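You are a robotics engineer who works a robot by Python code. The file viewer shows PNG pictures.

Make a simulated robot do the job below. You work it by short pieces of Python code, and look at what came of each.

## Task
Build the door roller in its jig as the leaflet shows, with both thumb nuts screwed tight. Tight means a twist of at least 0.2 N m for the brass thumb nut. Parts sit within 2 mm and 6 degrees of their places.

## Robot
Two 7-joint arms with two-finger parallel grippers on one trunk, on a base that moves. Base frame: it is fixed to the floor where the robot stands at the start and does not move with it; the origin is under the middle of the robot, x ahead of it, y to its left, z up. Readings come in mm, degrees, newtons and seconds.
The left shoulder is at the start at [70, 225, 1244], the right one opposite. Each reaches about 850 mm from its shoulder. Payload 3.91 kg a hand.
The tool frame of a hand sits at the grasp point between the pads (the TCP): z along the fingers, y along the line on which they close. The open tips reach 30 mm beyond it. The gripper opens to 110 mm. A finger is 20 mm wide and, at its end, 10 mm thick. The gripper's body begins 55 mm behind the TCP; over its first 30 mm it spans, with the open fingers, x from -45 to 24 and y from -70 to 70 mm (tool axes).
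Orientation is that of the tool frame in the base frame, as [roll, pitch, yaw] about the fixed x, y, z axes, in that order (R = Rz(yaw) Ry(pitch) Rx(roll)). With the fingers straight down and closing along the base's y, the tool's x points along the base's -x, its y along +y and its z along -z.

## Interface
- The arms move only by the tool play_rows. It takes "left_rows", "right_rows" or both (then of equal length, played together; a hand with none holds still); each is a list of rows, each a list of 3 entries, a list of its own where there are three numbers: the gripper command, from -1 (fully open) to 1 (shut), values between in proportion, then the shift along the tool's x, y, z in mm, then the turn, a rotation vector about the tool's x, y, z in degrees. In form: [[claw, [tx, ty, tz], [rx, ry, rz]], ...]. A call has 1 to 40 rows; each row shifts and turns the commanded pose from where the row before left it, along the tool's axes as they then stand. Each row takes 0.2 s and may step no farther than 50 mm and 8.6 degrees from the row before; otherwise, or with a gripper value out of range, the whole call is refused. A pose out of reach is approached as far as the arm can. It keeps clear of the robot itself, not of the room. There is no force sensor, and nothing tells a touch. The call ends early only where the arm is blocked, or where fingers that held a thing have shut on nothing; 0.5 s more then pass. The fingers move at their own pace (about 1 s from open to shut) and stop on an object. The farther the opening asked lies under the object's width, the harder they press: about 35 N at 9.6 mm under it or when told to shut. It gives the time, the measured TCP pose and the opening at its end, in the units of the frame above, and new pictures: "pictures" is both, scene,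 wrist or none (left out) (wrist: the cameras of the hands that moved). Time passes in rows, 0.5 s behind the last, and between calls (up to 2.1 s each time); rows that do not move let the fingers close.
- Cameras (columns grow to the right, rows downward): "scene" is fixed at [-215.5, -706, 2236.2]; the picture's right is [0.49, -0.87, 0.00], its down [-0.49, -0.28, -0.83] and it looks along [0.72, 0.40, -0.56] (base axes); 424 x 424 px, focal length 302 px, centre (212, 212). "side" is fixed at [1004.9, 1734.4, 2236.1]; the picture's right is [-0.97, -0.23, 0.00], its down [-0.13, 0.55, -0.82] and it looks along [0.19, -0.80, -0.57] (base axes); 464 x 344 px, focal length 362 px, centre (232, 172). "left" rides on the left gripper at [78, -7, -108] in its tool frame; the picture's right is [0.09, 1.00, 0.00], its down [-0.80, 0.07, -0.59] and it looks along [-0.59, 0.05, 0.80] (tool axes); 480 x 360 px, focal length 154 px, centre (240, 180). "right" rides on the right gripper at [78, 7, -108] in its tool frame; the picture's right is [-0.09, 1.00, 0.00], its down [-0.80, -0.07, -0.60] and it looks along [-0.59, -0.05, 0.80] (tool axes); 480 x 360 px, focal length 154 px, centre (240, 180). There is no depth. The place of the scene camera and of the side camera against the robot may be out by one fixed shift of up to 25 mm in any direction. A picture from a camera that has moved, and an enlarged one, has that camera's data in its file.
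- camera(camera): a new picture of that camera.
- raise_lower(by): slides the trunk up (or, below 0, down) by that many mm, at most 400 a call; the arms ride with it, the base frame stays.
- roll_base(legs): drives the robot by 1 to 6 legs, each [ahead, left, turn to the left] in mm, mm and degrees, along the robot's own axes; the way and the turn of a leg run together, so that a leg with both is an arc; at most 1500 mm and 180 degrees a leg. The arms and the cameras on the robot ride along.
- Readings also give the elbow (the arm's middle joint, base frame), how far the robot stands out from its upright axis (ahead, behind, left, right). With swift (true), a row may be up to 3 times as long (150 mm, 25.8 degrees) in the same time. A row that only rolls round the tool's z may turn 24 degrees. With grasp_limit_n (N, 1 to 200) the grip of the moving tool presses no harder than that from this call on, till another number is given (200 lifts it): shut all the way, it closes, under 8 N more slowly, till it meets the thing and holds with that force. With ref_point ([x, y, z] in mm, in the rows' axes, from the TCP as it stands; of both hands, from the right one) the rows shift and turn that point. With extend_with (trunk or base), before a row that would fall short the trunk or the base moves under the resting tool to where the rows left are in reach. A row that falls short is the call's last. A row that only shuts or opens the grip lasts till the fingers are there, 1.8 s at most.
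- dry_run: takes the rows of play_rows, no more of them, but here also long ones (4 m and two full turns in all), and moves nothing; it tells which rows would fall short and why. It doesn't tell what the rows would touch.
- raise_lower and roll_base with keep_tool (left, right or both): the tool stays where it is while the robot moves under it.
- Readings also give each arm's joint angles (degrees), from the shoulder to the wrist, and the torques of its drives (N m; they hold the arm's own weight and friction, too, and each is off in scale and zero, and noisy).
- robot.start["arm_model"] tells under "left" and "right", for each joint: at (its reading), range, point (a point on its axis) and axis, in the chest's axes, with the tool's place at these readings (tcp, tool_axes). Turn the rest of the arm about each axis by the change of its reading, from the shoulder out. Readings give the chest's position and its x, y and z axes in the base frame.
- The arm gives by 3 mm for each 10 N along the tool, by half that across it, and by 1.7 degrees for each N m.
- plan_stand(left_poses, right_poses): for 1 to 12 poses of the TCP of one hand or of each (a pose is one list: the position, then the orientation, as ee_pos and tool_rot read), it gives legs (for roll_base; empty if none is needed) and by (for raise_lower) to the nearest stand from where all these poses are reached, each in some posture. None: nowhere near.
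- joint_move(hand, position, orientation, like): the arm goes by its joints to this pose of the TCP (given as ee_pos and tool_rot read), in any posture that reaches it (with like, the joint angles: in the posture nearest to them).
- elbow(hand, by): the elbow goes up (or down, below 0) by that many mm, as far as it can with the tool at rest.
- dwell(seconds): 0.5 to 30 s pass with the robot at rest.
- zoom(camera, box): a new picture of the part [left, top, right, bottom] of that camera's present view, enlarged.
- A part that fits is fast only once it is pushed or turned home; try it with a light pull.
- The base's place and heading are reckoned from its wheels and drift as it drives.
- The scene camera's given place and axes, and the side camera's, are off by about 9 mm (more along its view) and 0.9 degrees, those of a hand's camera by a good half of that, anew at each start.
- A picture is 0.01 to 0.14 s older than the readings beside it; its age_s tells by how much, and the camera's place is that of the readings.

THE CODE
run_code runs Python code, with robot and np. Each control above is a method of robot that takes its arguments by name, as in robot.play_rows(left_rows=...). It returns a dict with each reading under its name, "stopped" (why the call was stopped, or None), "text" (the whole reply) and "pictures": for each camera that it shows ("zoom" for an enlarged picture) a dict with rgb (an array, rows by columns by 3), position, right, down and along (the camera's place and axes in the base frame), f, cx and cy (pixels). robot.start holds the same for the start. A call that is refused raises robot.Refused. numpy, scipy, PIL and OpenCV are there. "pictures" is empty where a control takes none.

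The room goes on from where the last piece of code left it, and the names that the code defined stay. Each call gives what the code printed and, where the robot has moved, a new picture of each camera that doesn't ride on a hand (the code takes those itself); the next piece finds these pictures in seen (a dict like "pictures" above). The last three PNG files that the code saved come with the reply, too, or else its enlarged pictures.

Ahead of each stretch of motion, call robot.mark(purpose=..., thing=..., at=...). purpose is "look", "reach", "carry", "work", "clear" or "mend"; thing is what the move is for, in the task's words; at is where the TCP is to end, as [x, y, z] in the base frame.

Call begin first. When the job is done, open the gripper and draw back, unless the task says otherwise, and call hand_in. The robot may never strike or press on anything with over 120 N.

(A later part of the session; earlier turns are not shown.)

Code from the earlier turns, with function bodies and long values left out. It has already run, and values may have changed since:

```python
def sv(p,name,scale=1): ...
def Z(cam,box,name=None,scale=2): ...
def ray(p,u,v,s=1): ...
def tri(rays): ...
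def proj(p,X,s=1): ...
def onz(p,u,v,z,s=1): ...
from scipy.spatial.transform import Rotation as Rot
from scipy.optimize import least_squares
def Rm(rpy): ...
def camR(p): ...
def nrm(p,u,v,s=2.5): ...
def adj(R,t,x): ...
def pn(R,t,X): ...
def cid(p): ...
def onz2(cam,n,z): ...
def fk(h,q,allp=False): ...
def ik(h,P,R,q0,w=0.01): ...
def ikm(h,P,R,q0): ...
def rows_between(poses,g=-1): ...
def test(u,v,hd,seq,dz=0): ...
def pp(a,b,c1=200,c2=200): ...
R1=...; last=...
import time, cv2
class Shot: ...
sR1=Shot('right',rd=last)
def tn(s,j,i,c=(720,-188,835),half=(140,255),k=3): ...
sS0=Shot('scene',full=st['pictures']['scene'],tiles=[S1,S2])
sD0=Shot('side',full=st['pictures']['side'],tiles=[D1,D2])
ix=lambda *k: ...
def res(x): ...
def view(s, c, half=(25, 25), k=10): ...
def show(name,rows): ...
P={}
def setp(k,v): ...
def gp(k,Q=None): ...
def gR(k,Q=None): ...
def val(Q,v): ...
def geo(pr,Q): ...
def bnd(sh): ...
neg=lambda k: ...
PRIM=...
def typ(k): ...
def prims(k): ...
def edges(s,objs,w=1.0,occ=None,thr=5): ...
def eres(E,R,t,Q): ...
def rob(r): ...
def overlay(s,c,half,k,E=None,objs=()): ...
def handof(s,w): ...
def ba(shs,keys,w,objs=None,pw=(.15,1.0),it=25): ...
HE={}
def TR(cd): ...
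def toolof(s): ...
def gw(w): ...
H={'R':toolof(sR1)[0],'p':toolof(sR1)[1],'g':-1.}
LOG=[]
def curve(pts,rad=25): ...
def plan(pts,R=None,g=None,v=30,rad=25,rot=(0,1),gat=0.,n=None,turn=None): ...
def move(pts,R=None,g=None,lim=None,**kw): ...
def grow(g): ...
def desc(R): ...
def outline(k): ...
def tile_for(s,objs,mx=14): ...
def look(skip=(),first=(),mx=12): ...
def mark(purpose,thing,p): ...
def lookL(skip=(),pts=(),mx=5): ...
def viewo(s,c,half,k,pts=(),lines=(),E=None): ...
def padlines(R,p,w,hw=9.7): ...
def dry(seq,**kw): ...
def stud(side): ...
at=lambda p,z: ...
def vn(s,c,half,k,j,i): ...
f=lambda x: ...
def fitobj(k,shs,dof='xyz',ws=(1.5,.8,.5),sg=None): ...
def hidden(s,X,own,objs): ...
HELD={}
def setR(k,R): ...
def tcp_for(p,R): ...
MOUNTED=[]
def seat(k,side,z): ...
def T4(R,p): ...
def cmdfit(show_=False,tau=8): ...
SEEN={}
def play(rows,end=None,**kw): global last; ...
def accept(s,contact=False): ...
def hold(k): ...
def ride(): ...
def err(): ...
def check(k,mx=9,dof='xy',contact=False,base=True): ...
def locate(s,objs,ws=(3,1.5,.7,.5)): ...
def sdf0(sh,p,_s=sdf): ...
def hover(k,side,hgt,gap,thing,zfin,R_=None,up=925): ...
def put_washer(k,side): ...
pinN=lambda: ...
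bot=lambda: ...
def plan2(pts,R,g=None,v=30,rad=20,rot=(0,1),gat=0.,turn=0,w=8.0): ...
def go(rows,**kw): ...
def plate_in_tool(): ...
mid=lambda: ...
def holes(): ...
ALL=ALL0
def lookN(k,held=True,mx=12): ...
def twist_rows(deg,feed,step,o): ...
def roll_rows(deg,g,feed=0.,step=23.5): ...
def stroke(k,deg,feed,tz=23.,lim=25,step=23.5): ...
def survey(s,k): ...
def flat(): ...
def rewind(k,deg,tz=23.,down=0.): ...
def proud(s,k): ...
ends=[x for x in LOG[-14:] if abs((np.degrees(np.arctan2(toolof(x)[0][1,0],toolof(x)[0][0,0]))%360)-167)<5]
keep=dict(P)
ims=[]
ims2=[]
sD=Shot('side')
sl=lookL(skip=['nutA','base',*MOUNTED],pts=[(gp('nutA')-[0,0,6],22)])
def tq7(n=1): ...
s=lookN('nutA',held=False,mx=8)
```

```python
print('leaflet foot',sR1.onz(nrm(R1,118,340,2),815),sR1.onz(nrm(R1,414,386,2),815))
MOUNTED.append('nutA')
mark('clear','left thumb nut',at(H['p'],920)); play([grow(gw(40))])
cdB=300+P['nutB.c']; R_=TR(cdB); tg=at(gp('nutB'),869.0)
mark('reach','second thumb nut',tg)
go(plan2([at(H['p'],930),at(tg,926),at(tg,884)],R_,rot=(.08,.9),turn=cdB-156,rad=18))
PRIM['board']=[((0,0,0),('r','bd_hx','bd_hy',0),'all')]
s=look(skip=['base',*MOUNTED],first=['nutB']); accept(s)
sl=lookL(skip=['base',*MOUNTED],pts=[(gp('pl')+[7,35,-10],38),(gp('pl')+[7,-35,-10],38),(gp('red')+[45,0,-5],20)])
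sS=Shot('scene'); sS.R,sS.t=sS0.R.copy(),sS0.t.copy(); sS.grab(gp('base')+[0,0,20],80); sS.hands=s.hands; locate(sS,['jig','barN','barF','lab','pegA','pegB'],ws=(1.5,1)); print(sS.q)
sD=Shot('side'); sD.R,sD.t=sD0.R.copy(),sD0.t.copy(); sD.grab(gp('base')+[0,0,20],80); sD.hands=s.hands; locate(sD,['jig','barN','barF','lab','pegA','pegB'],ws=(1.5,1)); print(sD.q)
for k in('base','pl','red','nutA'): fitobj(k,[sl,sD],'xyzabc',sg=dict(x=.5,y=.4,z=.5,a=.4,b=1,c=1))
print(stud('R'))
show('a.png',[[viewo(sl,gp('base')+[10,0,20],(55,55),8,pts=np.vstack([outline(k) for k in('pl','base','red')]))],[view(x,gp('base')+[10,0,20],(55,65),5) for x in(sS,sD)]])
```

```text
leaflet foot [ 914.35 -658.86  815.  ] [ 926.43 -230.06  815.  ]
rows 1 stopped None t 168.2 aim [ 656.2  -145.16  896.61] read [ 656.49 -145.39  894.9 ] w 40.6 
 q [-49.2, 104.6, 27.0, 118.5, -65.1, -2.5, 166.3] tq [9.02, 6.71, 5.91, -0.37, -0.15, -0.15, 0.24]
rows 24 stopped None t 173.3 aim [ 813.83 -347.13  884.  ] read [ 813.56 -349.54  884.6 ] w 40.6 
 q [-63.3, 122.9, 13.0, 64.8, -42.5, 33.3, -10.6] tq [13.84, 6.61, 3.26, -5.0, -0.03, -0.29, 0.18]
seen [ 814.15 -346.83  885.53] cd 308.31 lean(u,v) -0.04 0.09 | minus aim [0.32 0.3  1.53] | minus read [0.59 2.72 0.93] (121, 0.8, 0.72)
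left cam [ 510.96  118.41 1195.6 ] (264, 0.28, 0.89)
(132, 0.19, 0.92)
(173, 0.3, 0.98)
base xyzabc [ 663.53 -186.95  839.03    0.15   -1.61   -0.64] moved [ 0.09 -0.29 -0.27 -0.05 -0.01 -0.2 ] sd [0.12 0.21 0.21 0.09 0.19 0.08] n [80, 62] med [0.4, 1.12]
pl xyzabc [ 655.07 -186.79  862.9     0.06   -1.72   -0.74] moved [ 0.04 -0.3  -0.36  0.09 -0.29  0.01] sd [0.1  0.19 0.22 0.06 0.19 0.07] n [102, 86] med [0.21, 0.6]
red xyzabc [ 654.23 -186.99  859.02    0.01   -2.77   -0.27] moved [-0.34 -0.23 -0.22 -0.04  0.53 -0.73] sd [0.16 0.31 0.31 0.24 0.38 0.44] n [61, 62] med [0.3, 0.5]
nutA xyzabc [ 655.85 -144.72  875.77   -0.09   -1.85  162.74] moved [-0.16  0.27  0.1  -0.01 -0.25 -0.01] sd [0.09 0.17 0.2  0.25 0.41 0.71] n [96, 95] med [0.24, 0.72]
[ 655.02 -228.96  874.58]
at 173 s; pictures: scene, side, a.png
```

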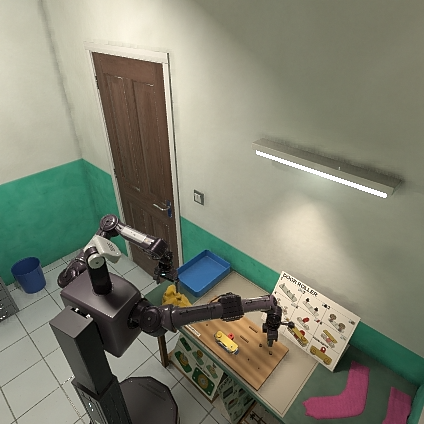

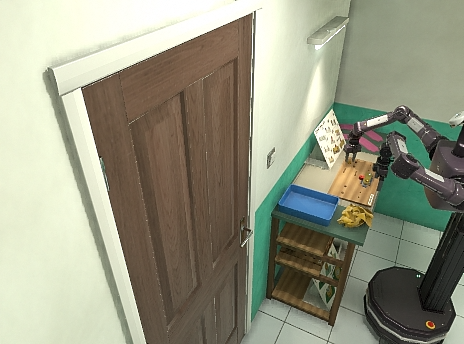

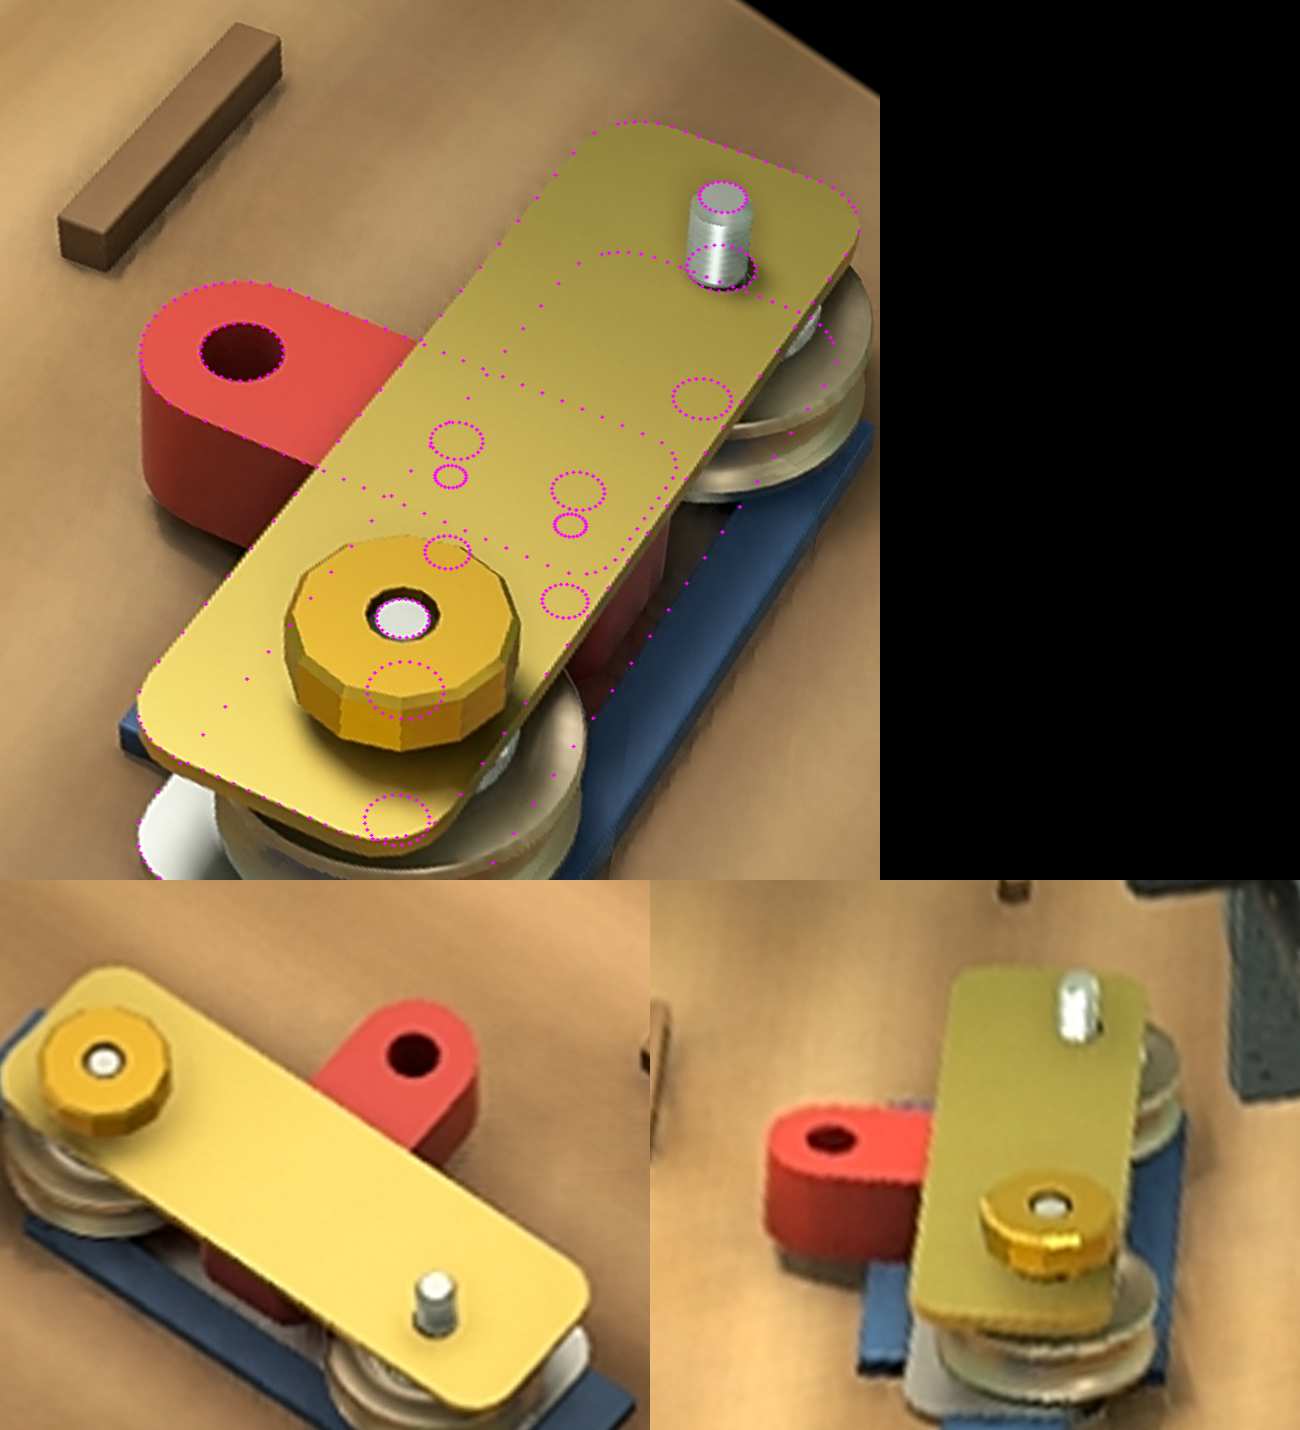

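```python
tg=at(gp('nutB'),870.0)
rows,end=plan([tg-.7*(SEEN['p']-H['p'])],R_,n=3); play(rows+[grow(1)],grasp_limit_n=25)
s=look(skip=['nutB','base',*MOUNTED],first=['nutB']); accept(s,True); Es=fitobj('nutB',[s],'xyzc',sg=dict(z=.5)); hold('nutB')
assert 24<last['right_width']<27 and np.linalg.norm(HELD['o'][:2])<2
PRIM['board']=[((0,0,0),('r','bd_hx','bd_hy',0),'far')]
LEAN=Rm([0,-1.6,0]); AX=LEAN[:,2]
R_=LEAN@TR(108); tg=tcp_for(stud('R')+AX*(13+3.5),R_)
mark('carry','second thumb nut onto the right stud',tcp_for(stud('R')+AX*6.4,R_))
go(plan2([at(H['p'],930),at(tg,930),tg],R_,rot=(.12,.9),turn=468-cdB,rad=16))
def lookN(k,held=True,mx=12,contact=True):
    if held: ride()
    s=look(skip=[k,'base',*MOUNTED],first=[k,'pl'],mx=mx)
    R0_,t0_=s.aim[0]@HE['right'][0],s.aim[1]+s.aim[0]@HE['right'][1]
    asm=['pl','nutA','red','base']; v0={a:gp(a) for a in asm}; c0={a:P[a+'.c'] for a in asm}; x=np.r_[np.degrees(Rot.from_matrix(R0_.T@s.R).as_rotvec()),R0_.T@(s.t-t0_),np.zeros(4)]
    tile_for(s,['nutA','red'],3)
    def Qof(x):
        Q={}
        for a in asm:
            Q[a+'.x'],Q[a+'.y'],Q[a+'.z']=map(float,v0['pl']+Rm([0,0,x[9]])@(v0[a]-v0['pl'])+x[6:9]); Q[a+'.c']=c0[a]+float(x[9])
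        return Q
    for w in(1.2,.6,.4):
        s.hands=[toolof(s)+(s.w,)]
        if held: SEEN['R'],SEEN['p']=toolof(s); ride()
        s.E=edges(s,s.objs+asm[:3],w,occ=ALL)
        f=lambda x:np.r_[rob(eres(s.E,*adj(R0_,t0_,x[:6]),{**P,**Qof(x)})/max(1,2*w))*.5,x[:3]/.2,x[3:6]/[1.2,2,2],x[6:]/[.3,.3,.2,.3]]
        x=least_squares(f,x).x; s.R,s.t=adj(R0_,t0_,x[:6]); P.update(Qof(x))
    accept(s,contact); print(' hand',SEEN['p'],desc(SEEN['R']),'minus aim',SEEN['p']-H['p'],'aim',desc(H['R']),'| roller moved',x[6:])
    if held: ride()
    fitobj(k,[s],'xyzc',sg=dict(z=1.,c=8)); print(' nut in tool',SEEN['R'].T@(gp(k)-SEEN['p']))
    return s
s=lookN('nutB',contact=False)
sl=lookL(skip=['nutB','base',*MOUNTED],pts=[(gp('nutB')-[0,0,8],20)]); locate(sl,sl.objs+['pl','nutA'],ws=(.6,))
fitobj('nutB',[s,sl],'xyzc'); hold('nutB'); offB=lambda:LEAN.T@(gp('nutB')-stud('R')); print('nut-stud',offB())
show('a.png',[[viewo(x,gp('nutB')-[0,0,8],(24,30),12,pts=np.vstack([outline('nutB'),outline('base')])) for x in(s,sl)]])
```

```text
rows 4 stopped None t 175.8 aim [ 813.64 -347.32  869.33] read [ 812.22 -348.75  869.  ] w 25.2 
 q [-65.4, 125.6, 8.6, 64.3, -35.0, 35.7, -5.2] tq [12.91, 5.94, 2.43, -5.46, -0.07, -0.08, 0.17]
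seen [ 813.29 -346.69  869.38] cd 308.41 lean(u,v) -0.01 0.06 | minus aim [-0.35  0.63  0.05] | minus read [1.07 2.06 0.38] (21, 0.69, 0.71)
nutB xyzc [ 813.69 -347.17  848.1     8.37] moved [-0.15 -0.04 -0.48 -0.06] sd [0.08 0.11 0.27 0.82] n [84] med [0.66]
in tool [ 0.64  0.   21.28]
rows 25 stopped None t 181.1 aim [ 654.17 -229.57  912.35] read [ 651.92 -230.06  912.1 ] w 25.2 
 q [-24.0, 133.2, -24.3, 119.5, -25.7, 11.6, -145.2] tq [9.1, 10.15, 2.68, -2.46, -0.01, -0.22, 0.22]
seen [ 653.25 -228.85  911.64] cd 107.79 lean(u,v) 1.51 0.15 | minus aim [-0.92  0.72 -0.72] | minus read [ 1.33  1.22 -0.46] (109, 0.17, 0.98)
 hand [ 653.21 -228.61  911.6 ] cd 107.75 lean(u,v) 1.52 0.05 minus aim [-0.74  0.74 -0.59] aim cd 107.94 lean(u,v) 1.60 0.01 | roller moved [ 0.17 -0.22  0.03  0.1 ]
nutB xyzc [ 653.53 -227.8   890.85  167.61] moved [-0.05  0.18  0.52 -0.11] sd [0.05 0.12 0.23 0.79] n [76] med [0.32]
 nut in tool [ 0.82  0.02 20.76]
left cam [ 511.4   118.32 1195.8 ] (164, 0.2, 0.99)
nutB xyzc [ 653.57 -227.96  890.51  167.74] moved [ 0.03 -0.16 -0.33  0.12] sd [0.03 0.06 0.08 0.64] n [77, 85] med [0.48, 0.61]
in tool [ 0.66 -0.   21.09]
nut-stud [-1.25  1.22 15.94]
at 181 s; pictures: scene, side, a.png
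```

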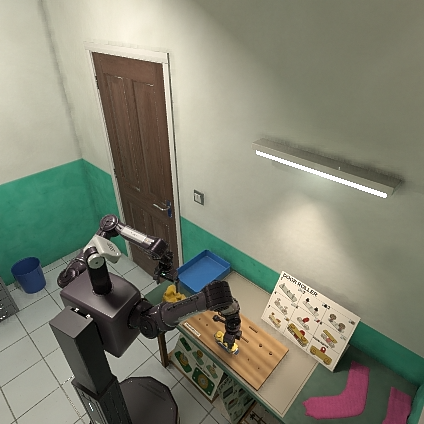

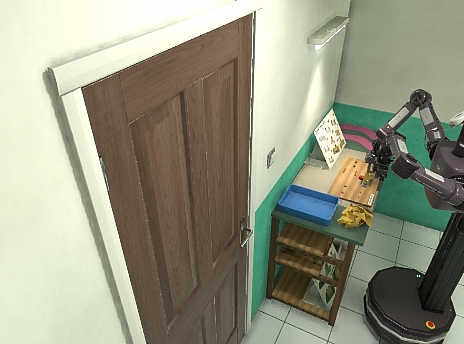

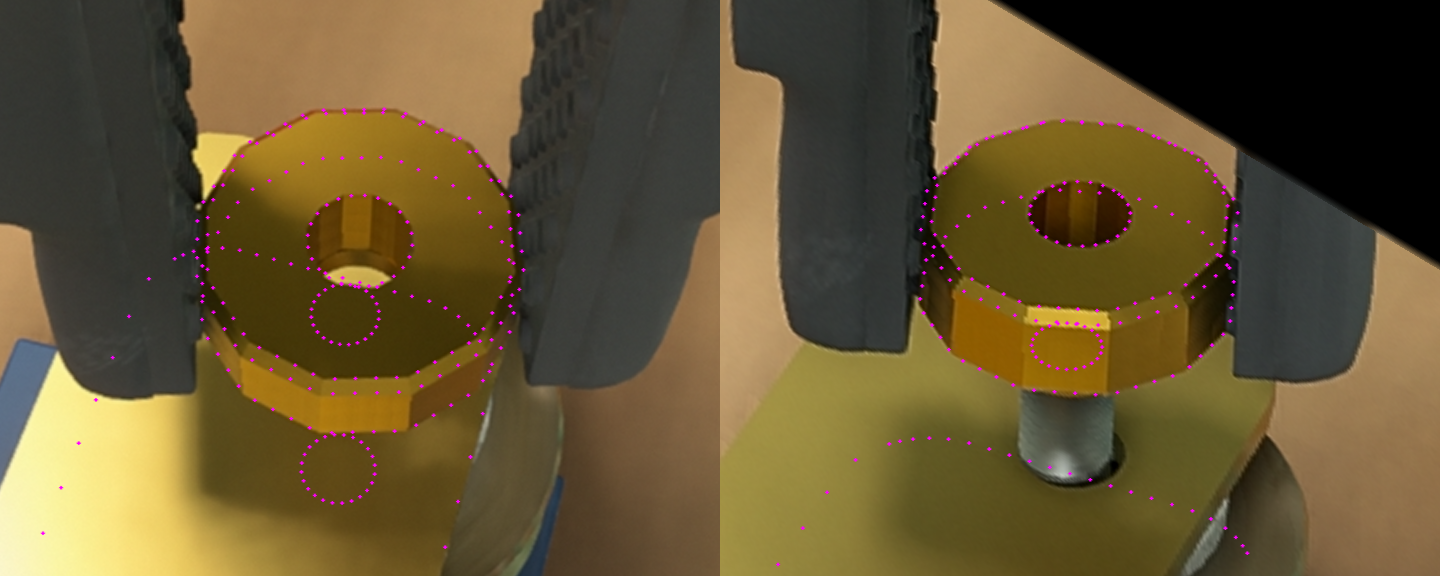

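```python
o=offB()
move([H['p']+LEAN@[-.75*o[0],-.75*o[1],-(o[2]-13.6)]],n=2)
s=lookN('nutB',contact=False); ride(); o=offB(); print('nut-stud',o)
if np.linalg.norm(o[:2])<1.0:
    move([H['p']+LEAN@[-.7*o[0],-.7*o[1],-.6],H['p']+LEAN@[-.7*o[0],-.7*o[1],-(o[2]-5.3)]],n=5,rad=.4)
    s=lookN('nutB'); print('nut-stud',offB())
show('a.png',[[viewo(s,gp('nutB')-[0,0,6],(25,40),11,pts=np.vstack([outline('nutB'),outline('base')]))]])
```

```text
rows 2 stopped None t 181.7 aim [ 654.95 -230.26  909.88] read [ 653.19 -230.98  909.9 ] w 25.2 
 q [-24.4, 132.8, -24.3, 118.9, -25.6, 11.6, -145.5] tq [8.7, 10.03, 2.7, -2.66, 0.06, -0.2, 0.17]
seen [ 654.38 -230.83  909.56] cd 107.74 lean(u,v) 1.54 0.14 | minus aim [-0.57 -0.57 -0.32] | minus read [ 1.19  0.14 -0.34] (109, 0.19, 0.98)
 hand [ 654.34 -230.67  909.52] cd 107.71 lean(u,v) 1.56 0.07 minus aim [-0.48 -0.35 -0.29] aim cd 107.90 lean(u,v) 1.60 0.02 | roller moved [-0.01 -0.05  0.01  0.  ]
nutB xyzc [ 654.68 -229.86  888.74  167.42] moved [-0.03  0.16  0.31 -0.27] sd [0.05 0.12 0.23 0.8 ] n [78] med [0.3]
 nut in tool [ 0.82  0.02 20.79]
nut-stud [-0.16 -0.8  13.82]
rows 5 stopped None t 182.8 aim [ 655.17 -229.77  901.3 ] read [ 654.13 -231.46  900.4 ] w 25.2 
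 q [-26.2, 132.0, -23.2, 118.2, -25.5, 10.8, -145.5] tq [7.75, 9.16, 2.54, -2.99, 0.31, -0.42, 0.13]
seen [ 654.65 -229.87  902.04] cd 107.73 lean(u,v) 1.48 0.11 | minus aim [-0.52 -0.1   0.74] | minus read [0.52 1.59 1.64] (101, 0.2, 0.99)
 hand [ 654.62 -229.68  902.08] cd 107.69 lean(u,v) 1.48 -0.00 minus aim [-0.55  0.09  0.78] aim cd 107.90 lean(u,v) 1.60 0.02 | roller moved [ 0.13 -0.16 -0.1   0.15]
nutB xyzc [ 654.93 -228.94  881.18  167.68] moved [-0.02  0.11  0.2   0.01] sd [0.05 0.12 0.23 0.79] n [80] med [0.31]
 nut in tool [ 0.77  0.01 20.9 ]
nut-stud [-0.38  0.44  6.68]
at 183 s; pictures: scene, side, a.png
```

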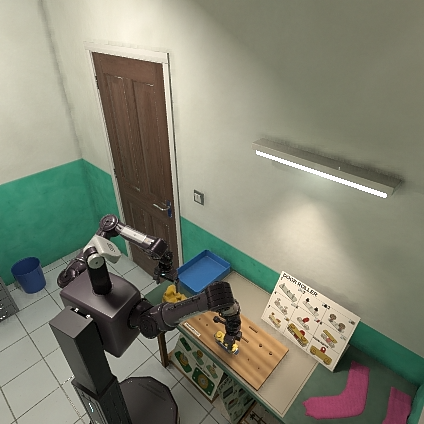

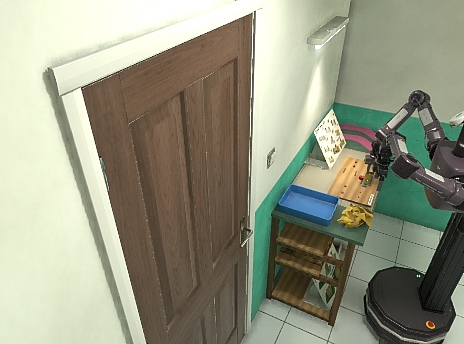

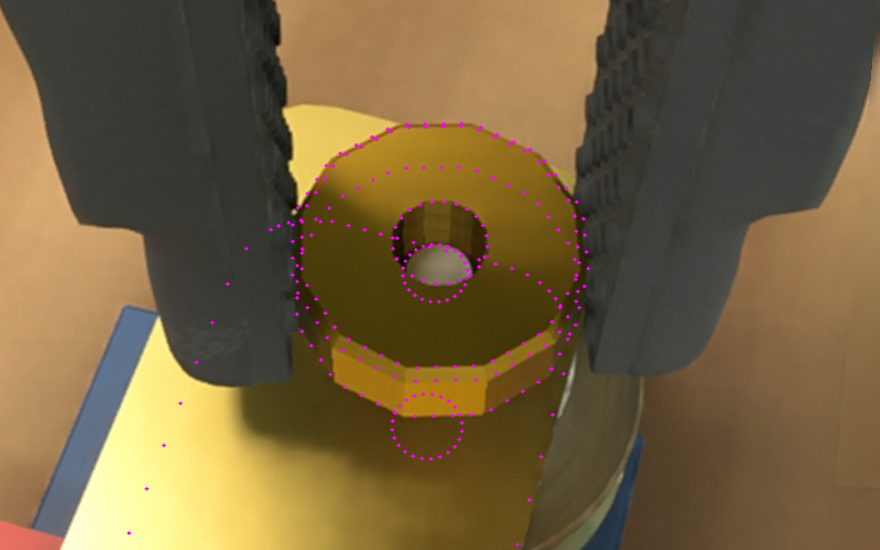

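```python
mark('work','screw down the right thumb nut',H['p']-[0,0,4])
go(twist_rows(300,1.5,8.4,HELD['o']))
s=lookN('nutB'); pr=[proud(s,'nutB')]; print('nut-stud',offB())
def stroke(k,deg,feed,tz=22.,lim=25):
    o=SEEN['R'].T@(gp(k)-SEEN['p'])-[0,0,tz]; z0=gp(k)[2]
    cd=np.degrees(np.arctan2(SEEN['R'][1,0],SEEN['R'][0,0])); da=(cd-P[k+'.c']+15)%30-15
    rows=[[H['g'],[float(v) for v in .7*o],[0,0,float(np.clip(da,-8,8))]]] if np.linalg.norm(o[:2])>.6 or abs(o[2])>1.5 or abs(da)>2 else []
    go(rows+[grow(1),[1.,[0,0,feed],[0,0,0]]]+roll_rows(deg,1),grasp_limit_n=lim)
    HELD.update(k=k,o=np.array([0,0,tz]),R=TR(0).T)
    s=lookN(k,mx=8); print('nut z',gp(k)[2],'sank',z0-gp(k)[2],'twist',tq7()); return s
ims=[viewo(s,gp('nutB')-[0,0,4],(16,17),10)]
assert offB()[2]<6.0
for i in range(3):
    s=rewind('nutB',300,tz=22.); proud(s,'nutB'); s=stroke('nutB',300,1.2); pr.append(proud(s,'nutB'))
    ims.append(viewo(s,gp('nutB')-[0,0,4],(16,17),10))
    if tq7()>.12 or pr[-1]>-2.0: break
print(pr); show('a.png',[ims])
```

```text
rows 36 stopped None t 190.7 aim [ 655.65 -229.27  899.81] read [ 654.76 -230.68  899.9 ] w 25.2 
 q [8.1, 100.1, -31.3, 114.7, -63.4, -1.4, 137.9] tq [6.46, 12.99, 6.57, -0.59, 0.5, -0.23, 0.17]
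seen [ 655.41 -229.22  900.63] cd 168.08 lean(u,v) 1.55 -0.06 | minus aim [-0.25  0.06  0.82] | minus read [0.64 1.46 0.73] (43, 0.45, 0.77)
 hand [ 655.39 -229.2   900.68] cd 168.10 lean(u,v) 1.61 -0.06 minus aim [-0.26  0.08  0.87] aim cd 167.90 lean(u,v) 1.60 0.02 | roller moved [ 0.11 -0.17 -0.15  0.12]
nutB xyzc [ 655.32 -229.09  879.57 -131.48] moved [-0.01 -0.01 -0.    0.43] sd [0.12 0.05 0.22 0.78] n [84] med [0.28]
 nut in tool [ 0.67 -0.01 21.1 ]
 stud stands above nut by -2.66 score 6.5
nut-stud [-0.23  0.45  5.21]
rows 16 stopped None t 194.4 aim [ 655.32 -229.09  901.57] read [ 654.13 -230.22  902.9 ] w 35.2 
 q [-25.2, 131.2, -23.1, 118.4, -26.6, 10.5, -146.5] tq [8.99, 10.08, 2.76, -2.44, -0.08, -0.21, 0.22]
seen [ 655.69 -229.08  903.25] cd 108.25 lean(u,v) 1.77 0.03 | minus aim [0.36 0.02 1.69] | minus read [1.56 1.14 0.35] (92, 0.2, 0.97)
 hand [ 655.64 -228.91  903.32] cd 108.20 lean(u,v) 1.76 -0.11 minus aim [0.32 0.19 1.75] aim cd 107.90 lean(u,v) 1.60 0.02 | roller moved [ 0.51  0.25 -0.17  0.55]
nutB xyzc [ 655.22 -228.9   880.34 -131.38] moved [-0.1   0.2   0.77  0.1 ] sd [0.04 0.11 0.21 0.71] n [88] med [0.27]
 nut in tool [ 0.4  -1.05 22.96]
 stud stands above nut by -2.63 score 8.1
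rows 17 stopped None t 199.0 aim [ 654.66 -229.04  899.99] read [ 653.45 -229.98  899.2 ] w 25.6 
 q [8.5, 99.6, -31.2, 114.9, -64.3, -2.0, 138.1] tq [6.82, 12.27, 7.21, 0.01, 0.41, 0.17, 0.22]
seen [ 655.23 -228.67  900.73] cd 168.27 lean(u,v) 1.56 -0.27 | minus aim [0.57 0.36 0.74] | minus read [1.78 1.31 1.53] (42, 0.19, 0.86)
 hand [ 655.19 -228.66  900.72] cd 168.26 lean(u,v) 1.57 -0.28 minus aim [0.53 0.37 0.73] aim cd 168.38 lean(u,v) 1.61 -0.00 | roller moved [ 0.02  0.06  0.09 -0.19]
nutB xyzc [ 656.   -228.83  878.74  168.45] moved [ 0.2  -0.06  0.01  0.18] sd [0.12 0.05 0.22 0.77] n [83] med [0.24]
 nut in tool [-0.21 -0.02 22.  ]
nut z 878.7357225458262 sank 1.6041769459288844 twist 0.04000000000000001
 stud stands above nut by -3.38 score 16.6
rows 16 stopped None t 202.9 aim [ 656.   -228.83  900.74] read [ 654.97 -229.49  900.  ] w 35.4 
 q [-25.5, 130.7, -22.6, 118.0, -27.4, 10.7, -147.0] tq [7.93, 9.75, 3.11, -2.79, -0.08, -0.25, 0.22]
seen [ 655.59 -229.44  901.71] cd 108.54 lean(u,v) 1.45 0.06 | minus aim [-0.41 -0.61  0.98] | minus read [0.62 0.05 1.71] (90, 0.25, 0.99)
 hand [ 655.55 -229.3   901.74] cd 108.50 lean(u,v) 1.46 -0.05 minus aim [-0.44 -0.47  1.  ] aim cd 108.38 lean(u,v) 1.61 -0.00 | roller moved [ 0.04  0.16 -0.13  0.36]
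nutB xyzc [ 655.85 -228.73  878.99  168.69] moved [-0.15  0.1   0.25  0.24] sd [0.04 0.11 0.22 0.73] n [89] med [0.37]
 nut in tool [ 0.65 -0.08 22.75]
 stud stands above nut by -3.52 score 16.5
rows 17 stopped None t 207.3 aim [ 655.78 -228.5   899.18] read [ 654.51 -229.71  898.9 ] w 25.4 
 q [7.8, 99.5, -30.9, 114.7, -64.0, -2.1, 137.8] tq [7.58, 11.81, 7.45, -0.9, 0.85, -0.2, 0.21]
seen [ 654.82 -228.64  899.82] cd 168.66 lean(u,v) 1.60 -0.25 | minus aim [-0.96 -0.14  0.64] | minus read [0.3  1.07 0.92] (43, 0.49, 0.86)
 hand [ 654.78 -228.6   899.82] cd 168.65 lean(u,v) 1.62 -0.26 minus aim [-1.   -0.1   0.64] aim cd 168.59 lean(u,v) 1.58 -0.02 | roller moved [-0.   -0.18  0.08 -0.26]
nutB xyzc [ 656.16 -228.88  877.52  169.15] moved [ 0.77 -0.18 -0.31  0.49] sd [0.13 0.05 0.23 0.78] n [83] med [0.24]
 nut in tool [-0.78 -0.02 22.33]
nut z 877.5185205959478 sank 1.470347972943614 twist 0.03
 stud stands above nut by -2.49 score 22.4
rows 15 stopped None t 211.0 aim [ 655.78 -228.5   899.18] read [ 655.12 -230.07  898.7 ] w 35.6 
 q [-25.9, 130.5, -22.6, 118.0, -27.0, 10.2, -147.2] tq [8.92, 9.71, 2.78, -2.33, -0.04, -0.15, 0.2]
seen [ 655.19 -228.81  900.09] cd 108.70 lean(u,v) 1.61 0.08 | minus aim [-0.59 -0.31  0.9 ] | minus read [0.07 1.26 1.39] (90, 0.18, 0.97)
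 hand [ 655.14 -228.67  900.03] cd 108.67 lean(u,v) 1.64 -0.04 minus aim [-0.64 -0.17  0.84] aim cd 108.59 lean(u,v) 1.58 -0.02 | roller moved [ 0.03  0.18 -0.06  0.26]
nutB xyzc [ 655.88 -228.68  878.01  168.67] moved [-0.29  0.2   0.49 -0.48] sd [0.04 0.12 0.22 0.73] n [89] med [0.36]
 nut in tool [-0.03  0.1  22.03]
 stud stands above nut by -2.58 score 23.7
rows 16 stopped None t 215.2 aim [ 655.72 -228.53  898.12] read [ 654.29 -229.25  896.8 ] w 25.4 
 q [8.0, 99.6, -31.2, 114.6, -63.6, -2.0, 137.6] tq [7.4, 12.43, 6.75, -0.73, 0.52, -0.22, 0.19]
seen [ 655.68 -228.9   898.34] cd 168.60 lean(u,v) 1.62 -0.14 | minus aim [-0.04 -0.37  0.22] | minus read [1.39 0.35 1.54] (41, 0.83, 0.71)
 hand [ 655.6  -228.81  898.4 ] cd 168.61 lean(u,v) 1.73 -0.15 minus aim [-0.12 -0.28  0.28] aim cd 168.60 lean(u,v) 1.59 -0.02 | roller moved [-0.02 -0.19  0.08 -0.24]
nutB xyzc [ 656.27 -228.89  876.39  168.89] moved [ 0.   -0.02 -0.02  0.27] sd [0.13 0.05 0.23 0.81] n [83] med [0.29]
 nut in tool [-0.01 -0.02 22.02]
nut z 876.3880661868393 sank 1.6172590073518904 twist 0.010000000000000009
 stud stands above nut by -1.57 score 23.1
[np.float64(-2.6571212232908414), np.float64(-3.3832164284942374), np.float64(-2.4916167222521888), np.float64(-1.5728302483578511)]
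at 215 s; pictures: scene, side, a.png
```

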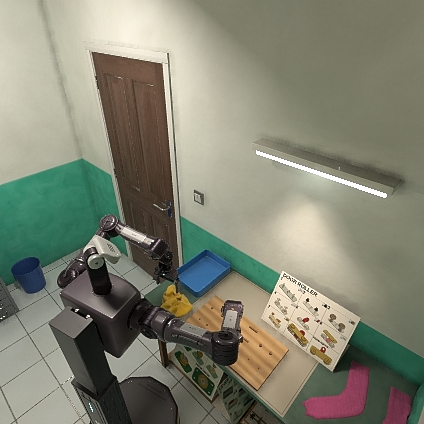

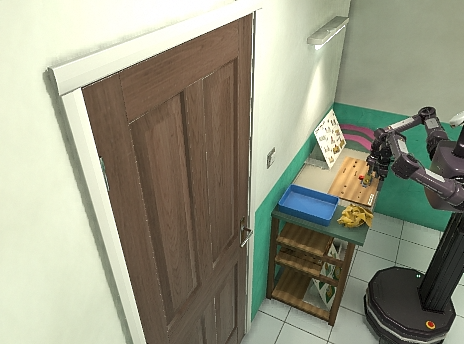

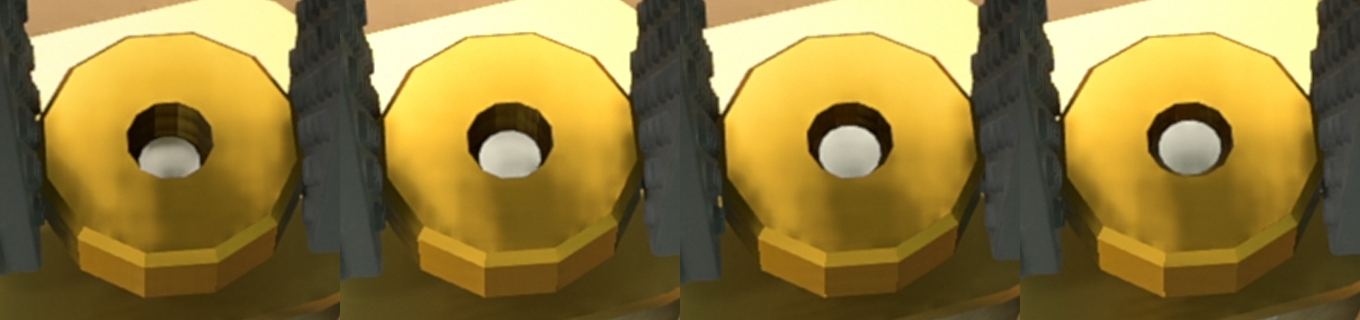

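```python
mark('work','tighten the right thumb nut',H['p']-[0,0,1])
s=rewind('nutB',300,tz=22.); s=stroke('nutB',210,1.0,lim=200); proud(s,'nutB')
for i in range(7):
    if tq7()>.28: break
    a=8. if tq7()>.15 else 15.; c0=P['nutB.c']
    play([[1.,[0,0,0],[0,0,a/2]]]*2)
    P['nutB.c']=c0-a*.6; s=lookN('nutB',held=False,mx=6); proud(s,'nutB'); print('>>> hand turned',a,'nut turned',c0-P['nutB.c'],'twist',tq7())
show('a.png',[[viewo(s,gp('nutB')-[0,0,4],(20,30),12,pts=outline('nutB'))]])
```

```text
rows 15 stopped None t 219.2 aim [ 655.72 -228.53  898.12] read [ 654.46 -228.69  897.  ] w 35.7 
 q [-25.1, 128.8, -21.9, 117.9, -29.2, 9.4, -147.9] tq [8.15, 10.38, 3.0, -2.69, 0.03, -0.09, 0.13]
seen [ 655.57 -228.21  899.08] cd 108.57 lean(u,v) 1.74 0.04 | minus aim [-0.15  0.32  0.97] | minus read [1.11 0.48 2.08] (87, 0.14, 0.99)
 hand [ 655.51 -228.02  899.06] cd 108.52 lean(u,v) 1.76 -0.11 minus aim [-0.2   0.51  0.94] aim cd 108.60 lean(u,v) 1.59 -0.02 | roller moved [ 0.07  0.15 -0.09  0.34]
nutB xyzc [ 655.93 -228.79  876.91  168.76] moved [-0.34  0.1   0.52 -0.13] sd [0.04 0.12 0.21 0.74] n [89] med [0.32]
 nut in tool [-0.61 -0.49 22.15]
rows 13 stopped None t 222.8 aim [ 655.53 -228.97  897.15] read [ 654.46 -229.52  897.  ] w 25.2 
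 q [0.2, 101.9, -25.4, 114.6, -60.9, -0.4, 48.1] tq [7.08, 12.3, 5.9, -0.61, 0.71, -0.36, 0.23]
seen [ 655.49 -228.96  898.82] cd 258.93 lean(u,v) 1.51 -0.12 | minus aim [-0.03  0.01  1.67] | minus read [1.03 0.56 1.82] (67, 0.22, 1.0)
 hand [ 655.5  -228.91  898.81] cd 258.94 lean(u,v) 1.50 -0.17 minus aim [-0.02  0.05  1.66] aim cd 258.83 lean(u,v) 1.61 -0.04 | roller moved [-0.14 -0.05  0.06 -0.45]
nutB xyzc [ 656.09 -229.    876.1  -101.25] moved [ 0.01 -0.02 -0.72 -0.19] sd [0.05 0.12 0.23 0.8 ] n [82] med [0.19]
 nut in tool [ 0.02  0.01 22.72]
nut z 876.099208642807 sank 0.8128874592359807 twist 0.05000000000000002
 stud stands above nut by -0.87 score 23.2
rows 2 stopped None t 223.7 aim [ 655.53 -228.97  897.15] read [ 654.34 -229.44  896.9 ] w 25.2 
 q [1.9, 101.4, -26.6, 114.7, -61.6, -0.8, 63.1] tq [5.92, 11.58, 5.53, 0.3, 0.68, 0.1, 0.24]
seen [ 655.46 -229.02  898.56] cd 243.85 lean(u,v) 1.60 -0.06 | minus aim [-0.07 -0.06  1.41] | minus read [1.12 0.42 1.66] (50, 0.21, 0.98)
 hand [ 655.42 -228.98  898.66] cd 243.84 lean(u,v) 1.57 -0.09 minus aim [-0.1  -0.01  1.51] aim cd 243.84 lean(u,v) 1.61 -0.04 | roller moved [ 0.03 -0.07  0.04 -0.07]
nutB xyzc [ 656.03 -229.06  876.   -115.96] moved [-0.06 -0.06 -0.1  -5.71] sd [0.07 0.1  0.22 0.77] n [84] med [0.23]
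 nut in tool [ 0.04 -0.   22.67]
 stud stands above nut by -0.81 score 23.3
>>> hand turned 15.0 nut turned 14.70757764950082 twist 0.06
rows 2 stopped None t 224.4 aim [ 655.53 -228.97  897.15] read [ 654.32 -229.35  896.9 ] w 25.2 
 q [3.3, 100.6, -27.4, 114.5, -62.5, -1.2, 77.6] tq [6.09, 12.15, 6.16, -0.53, 0.69, -0.26, 0.28]
seen [ 655.46 -228.97  898.25] cd 228.87 lean(u,v) 1.69 -0.05 | minus aim [-0.06 -0.    1.1 ] | minus read [1.15 0.38 1.35] (18, 0.35, 1.0)
 hand [ 655.78 -228.67  897.51] cd 228.79 lean(u,v) 1.82 -0.21 minus aim [0.25 0.3  0.36] aim cd 228.84 lean(u,v) 1.61 -0.04 | roller moved [-0.03 -0.03  0.11  0.14]
nutB xyzc [ 656.43 -228.82  874.95 -131.13] moved [ 0.4   0.24 -1.05 -6.18] sd [0.1  0.09 0.23 0.79] n [82] med [0.26]
 nut in tool [ 0.09  0.   22.57]
 stud stands above nut by -0.78 score 23.2
>>> hand turned 15.0 nut turned 15.179024964849333 twist 0.10000000000000003
rows 2 stopped None t 225.1 aim [ 655.53 -228.97  897.15] read [ 654.32 -229.35  896.8 ] w 25.2 
 q [4.6, 100.0, -28.3, 114.4, -63.3, -1.6, 92.1] tq [5.62, 11.75, 5.94, -0.66, 0.44, -0.16, 0.43]
seen [ 655.28 -228.86  898.5 ] cd 214.25 lean(u,v) 1.54 -0.32 | minus aim [-0.25  0.1   1.35] | minus read [0.96 0.48 1.7 ] (75, 0.25, 0.93)
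 hand [ 655.33 -228.84  898.51] cd 214.25 lean(u,v) 1.52 -0.33 minus aim [-0.2   0.13  1.36] aim cd 213.84 lean(u,v) 1.61 -0.04 | roller moved [-0.23 -0.18  0.06 -0.11]
nutB xyzc [ 655.91 -229.    875.74 -145.27] moved [-0.52 -0.18  0.78 -5.14] sd [0.12 0.07 0.23 0.8 ] n [80] med [0.24]
 nut in tool [ 0.03 -0.01 22.78]
 stud stands above nut by -0.73 score 23.0
>>> hand turned 15.0 nut turned 14.139526340089702 twist 0.25
rows 2 stopped None t 225.8 aim [ 655.53 -228.97  897.15] read [ 654.24 -229.06  896.8 ] w 25.5 
 q [5.3, 100.0, -28.9, 114.7, -63.3, -1.9, 100.1] tq [6.25, 11.63, 5.56, -0.22, 0.53, 0.1, 0.52]
seen [ 655.22 -228.69  898.44] cd 206.39 lean(u,v) 1.68 -0.40 | minus aim [-0.31  0.28  1.29] | minus read [0.98 0.37 1.64] (98, 0.3, 1.0)
 hand [ 655.26 -228.68  898.46] cd 206.40 lean(u,v) 1.67 -0.40 minus aim [-0.27  0.29  1.31] aim cd 205.84 lean(u,v) 1.61 -0.04 | roller moved [-0.15  0.07 -0.07 -0.17]
nutB xyzc [ 655.58 -229.04  875.81 -151.11] moved [-0.33 -0.04  0.07 -1.04] sd [0.12 0.05 0.23 0.79] n [78] med [0.19]
 nut in tool [ 0.4  -0.03 22.66]
 stud stands above nut by -0.73 score 20.9
>>> hand turned 8.0 nut turned 5.835950334017923 twist 0.34
at 226 s; pictures: scene, side, a.png
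```

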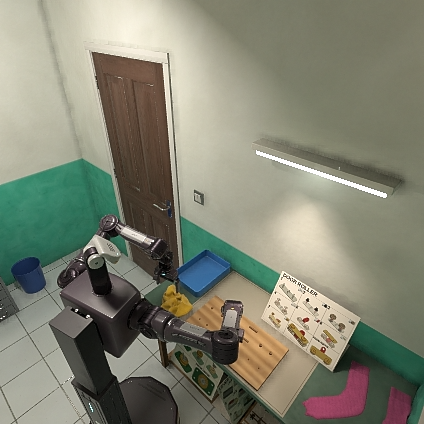

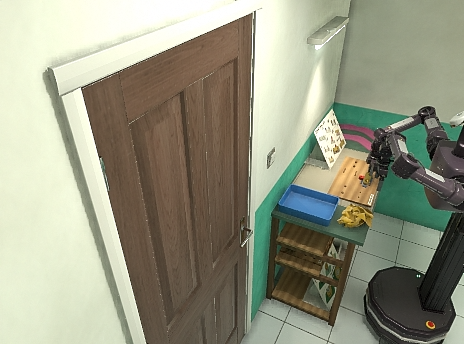

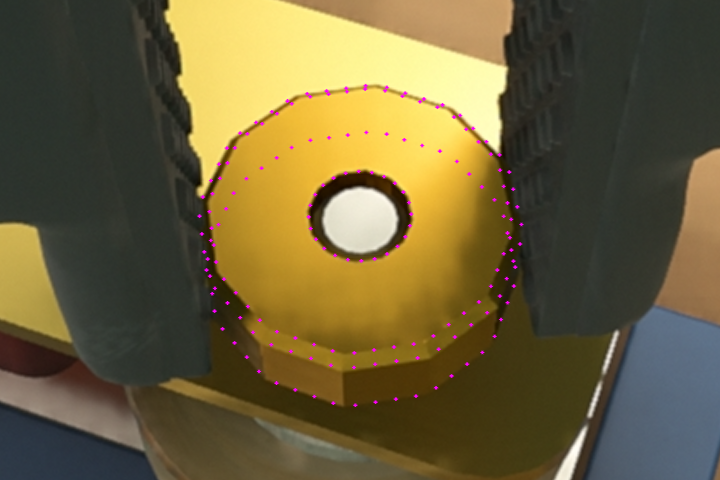

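```python
MOUNTED.append('nutB')
tg=np.array([635.,-250.,1030.])
mark('clear','finished door roller',tg)
rows=plan2([at(H['p'],950),tg],TR(205.8),gw(50),rot=(.3,.9),rad=25)
go([grow(gw(50))]+rows)
s=look(skip=['base',*MOUNTED],first=['pl','base','red','wh1','wh2']); accept(s)
sl=lookL(skip=['base',*MOUNTED],pts=[(gp('pl')+[7,35,-10],40),(gp('pl')+[7,-35,0],40),(gp('red')+[45,0,-5],20)])
sS=Shot('scene'); sS.R,sS.t=sS0.R.copy(),sS0.t.copy(); sS.grab(gp('base')+[0,0,20],80); sS.hands=s.hands
sD=Shot('side'); sD.R,sD.t=sD0.R.copy(),sD0.t.copy(); sD.grab(gp('base')+[0,0,20],80); sD.hands=s.hands; locate(sD,['jig','barN','barF','lab','pegA','pegB'],ws=(1.5,1))
for k in('base','pl','red','nutA','nutB'): fitobj(k,[s,sl],'xyzabc')
for k,sd in(('wh2',42),('wh1',-42)):
    setp(k,gp('base')+gR('base')@[-7,sd,16.5]); setR(k,gR('base')); fitobj(k,[s,sl,sD],'xyz')
for k in('pl','red','nutA','nutB','wh1','wh2'): print(k,'on base',gR('base').T@(gp(k)-gp('base')),np.degrees(Rot.from_matrix(gR('base').T@gR(k)).as_euler('xyz')))
print('base in jig',gp('base')-[663.5,-187.6,838.4]); proud(s,'nutA'); proud(s,'nutB')
show('a.png',[[s.top((672,-187,862),(52,80),7)],[view(sl,gp('base')+[10,0,20],(58,58),5),view(sD,gp('base')+[10,0,20],(58,54),5)]])
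zz=Z('scene',[150,240,424,424],'b.png',2.2)
```

```text
rows 9 stopped None t 228.5 aim [ 635. -250. 1030.] read [ 632.03 -252.8  1029.4 ] w 50.5 
 q [21.2, 121.7, -32.0, 122.9, -66.7, 19.9, 101.8] tq [4.76, 11.68, 5.35, -3.44, 0.04, -0.06, 0.13]
seen [ 633.97 -250.34 1030.93] cd 205.87 lean(u,v) 0.30 -0.11 | minus aim [-1.03 -0.34  0.93] | minus read [1.94 2.46 1.53] (168, 0.27, 0.93)
left cam [ 511.4   118.53 1196.14] (165, 0.17, 0.98)
base xyzabc [ 663.8  -187.23  839.3    -0.32   -1.39   -0.32] moved [-0.26  0.05  0.48 -0.47  0.22 -0.22] sd [0.08 0.08 0.13 0.14 0.15 0.08] n [75, 54] med [0.57, 0.44]
pl xyzabc [ 655.66 -187.19  862.51   -0.06   -2.08   -0.31] moved [ 0.06  0.02 -0.17 -0.12 -0.36 -0.11] sd [0.04 0.05 0.08 0.07 0.22 0.06] n [67, 76] med [0.88, 0.28]
red xyzabc [ 654.85 -187.55  858.66   -0.04   -3.07    1.45] moved [ 0.09 -0.14 -0.15 -0.05 -0.3   1.19] sd [0.06 0.34 0.34 0.29 0.42 0.43] n [60, 62] med [0.3, 0.3]
nutA xyzabc [ 656.06 -144.99  875.47   -0.13   -1.53  163.15] moved [ 0.08  0.14 -0.09 -0.04  0.32 -0.13] sd [0.04 0.04 0.05 0.31 0.41 0.83] n [63, 96] med [0.33, 0.3]
nutB xyzabc [ 655.75 -228.99  875.51    0.01   -1.81 -151.17] moved [ 0.17  0.05 -0.3   0.18 -0.31 -0.06] sd [0.04 0.04 0.05 0.24 0.36 0.76] n [92, 91] med [0.65, 0.25]
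wh2 xyz [ 656.58 -145.32  856.51] moved [-0.06 -0.22  1.13] sd [0.08 0.09 0.14] n [18, 32, 37] med [0.6, 0.89, 0.8]
wh1 xyz [ 656.55 -228.57  856.42] moved [0.38 0.52 0.57] sd [0.11 0.1  0.18] n [22, 18, 17] med [0.69, 0.39, 0.61]
pl on base [-7.57 -0.13 23.41] [ 0.27 -0.69 -0.  ]
red on base [-8.48 -0.47 19.57] [ 0.24 -1.68  1.76]
nutA on base [-7.09 42.   36.59] [ -0.22   0.08 163.46]
nutB on base [ -6.94 -42.    36.16] [  -0.09    0.52 -150.86]
wh1 on base [ -6.61 -41.48  17.06] [0. 0. 0.]
wh2 on base [-7.03 41.77 17.63] [0. 0. 0.]
base in jig [0.3  0.37 0.9 ]
 stud stands above nut by -0.52 score 23.2
 stud stands above nut by -0.49 score 13.4
at 228 s; pictures: scene, side, a.png, b.png
```

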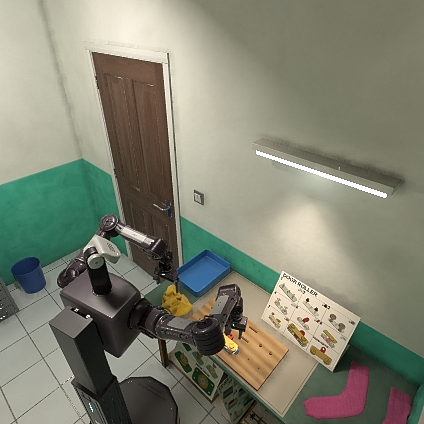

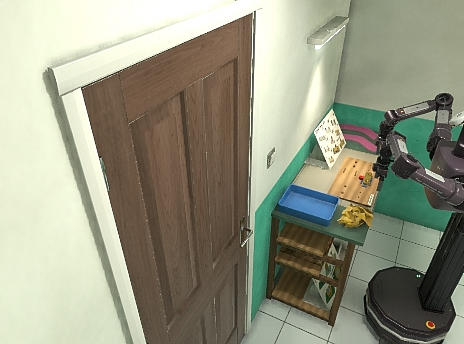

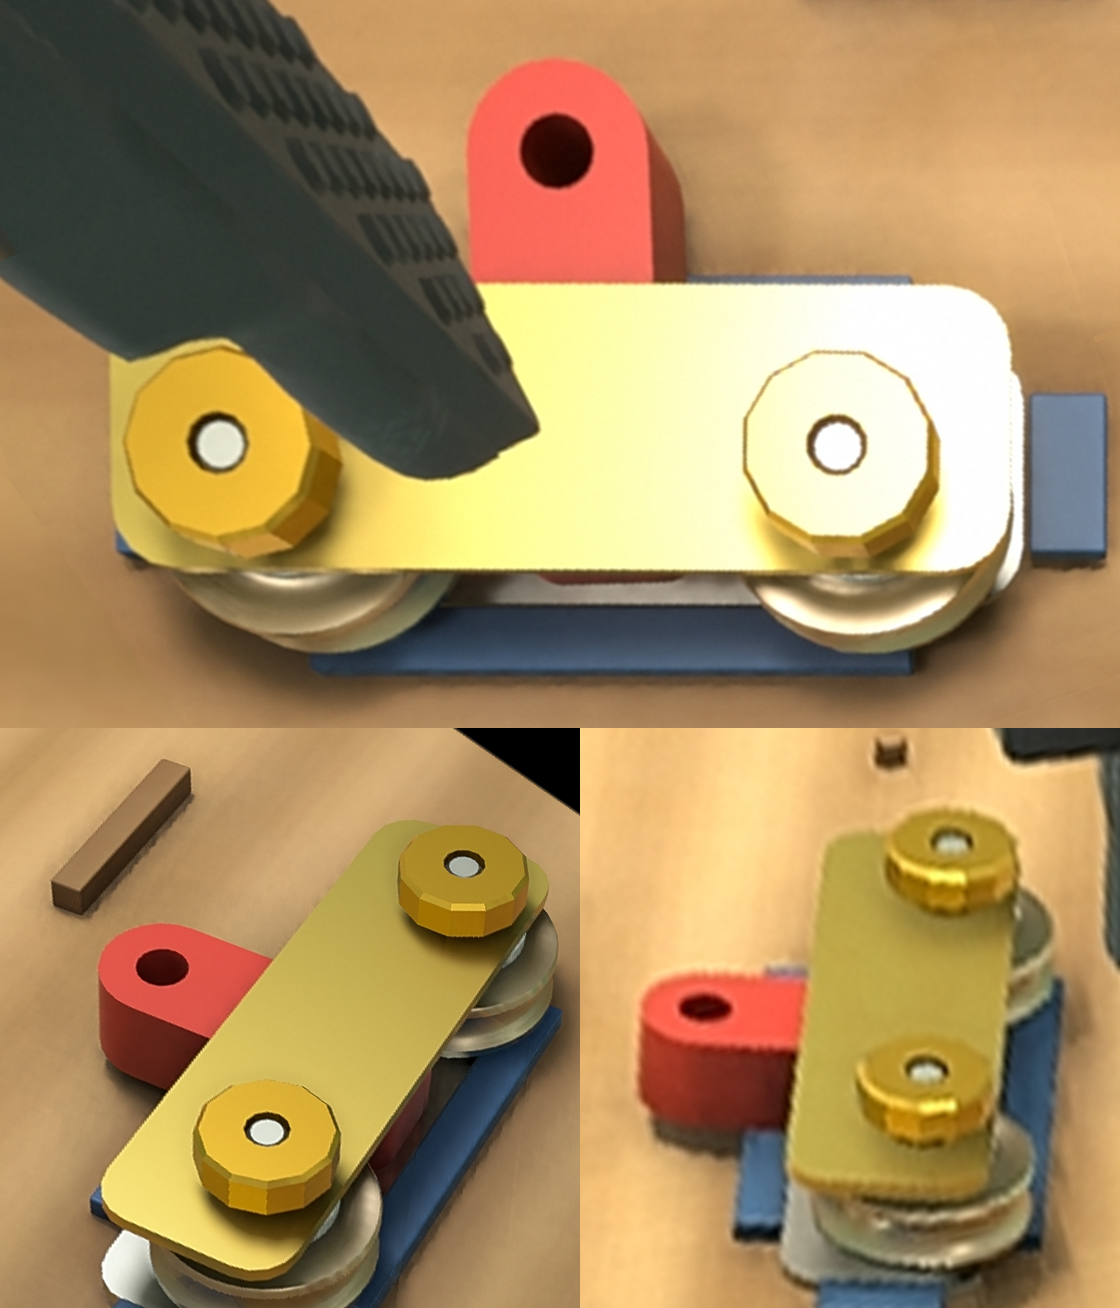

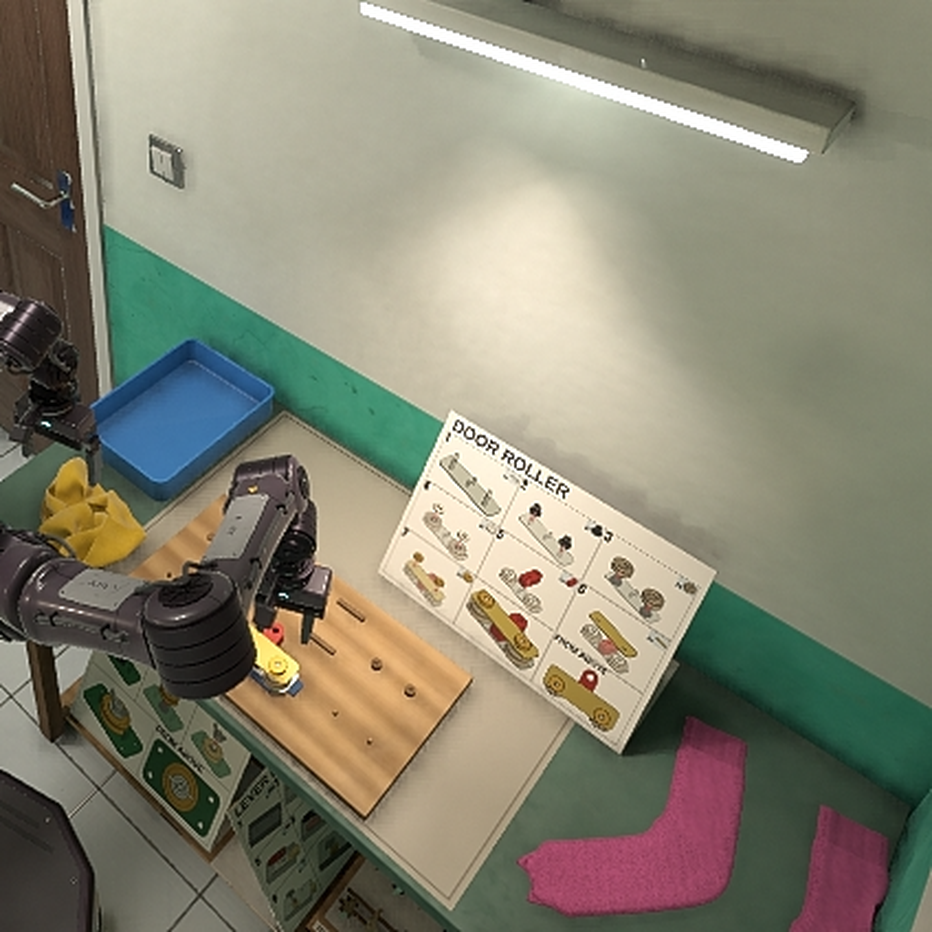

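Request:
hand_in()

```text
Handed in.
```

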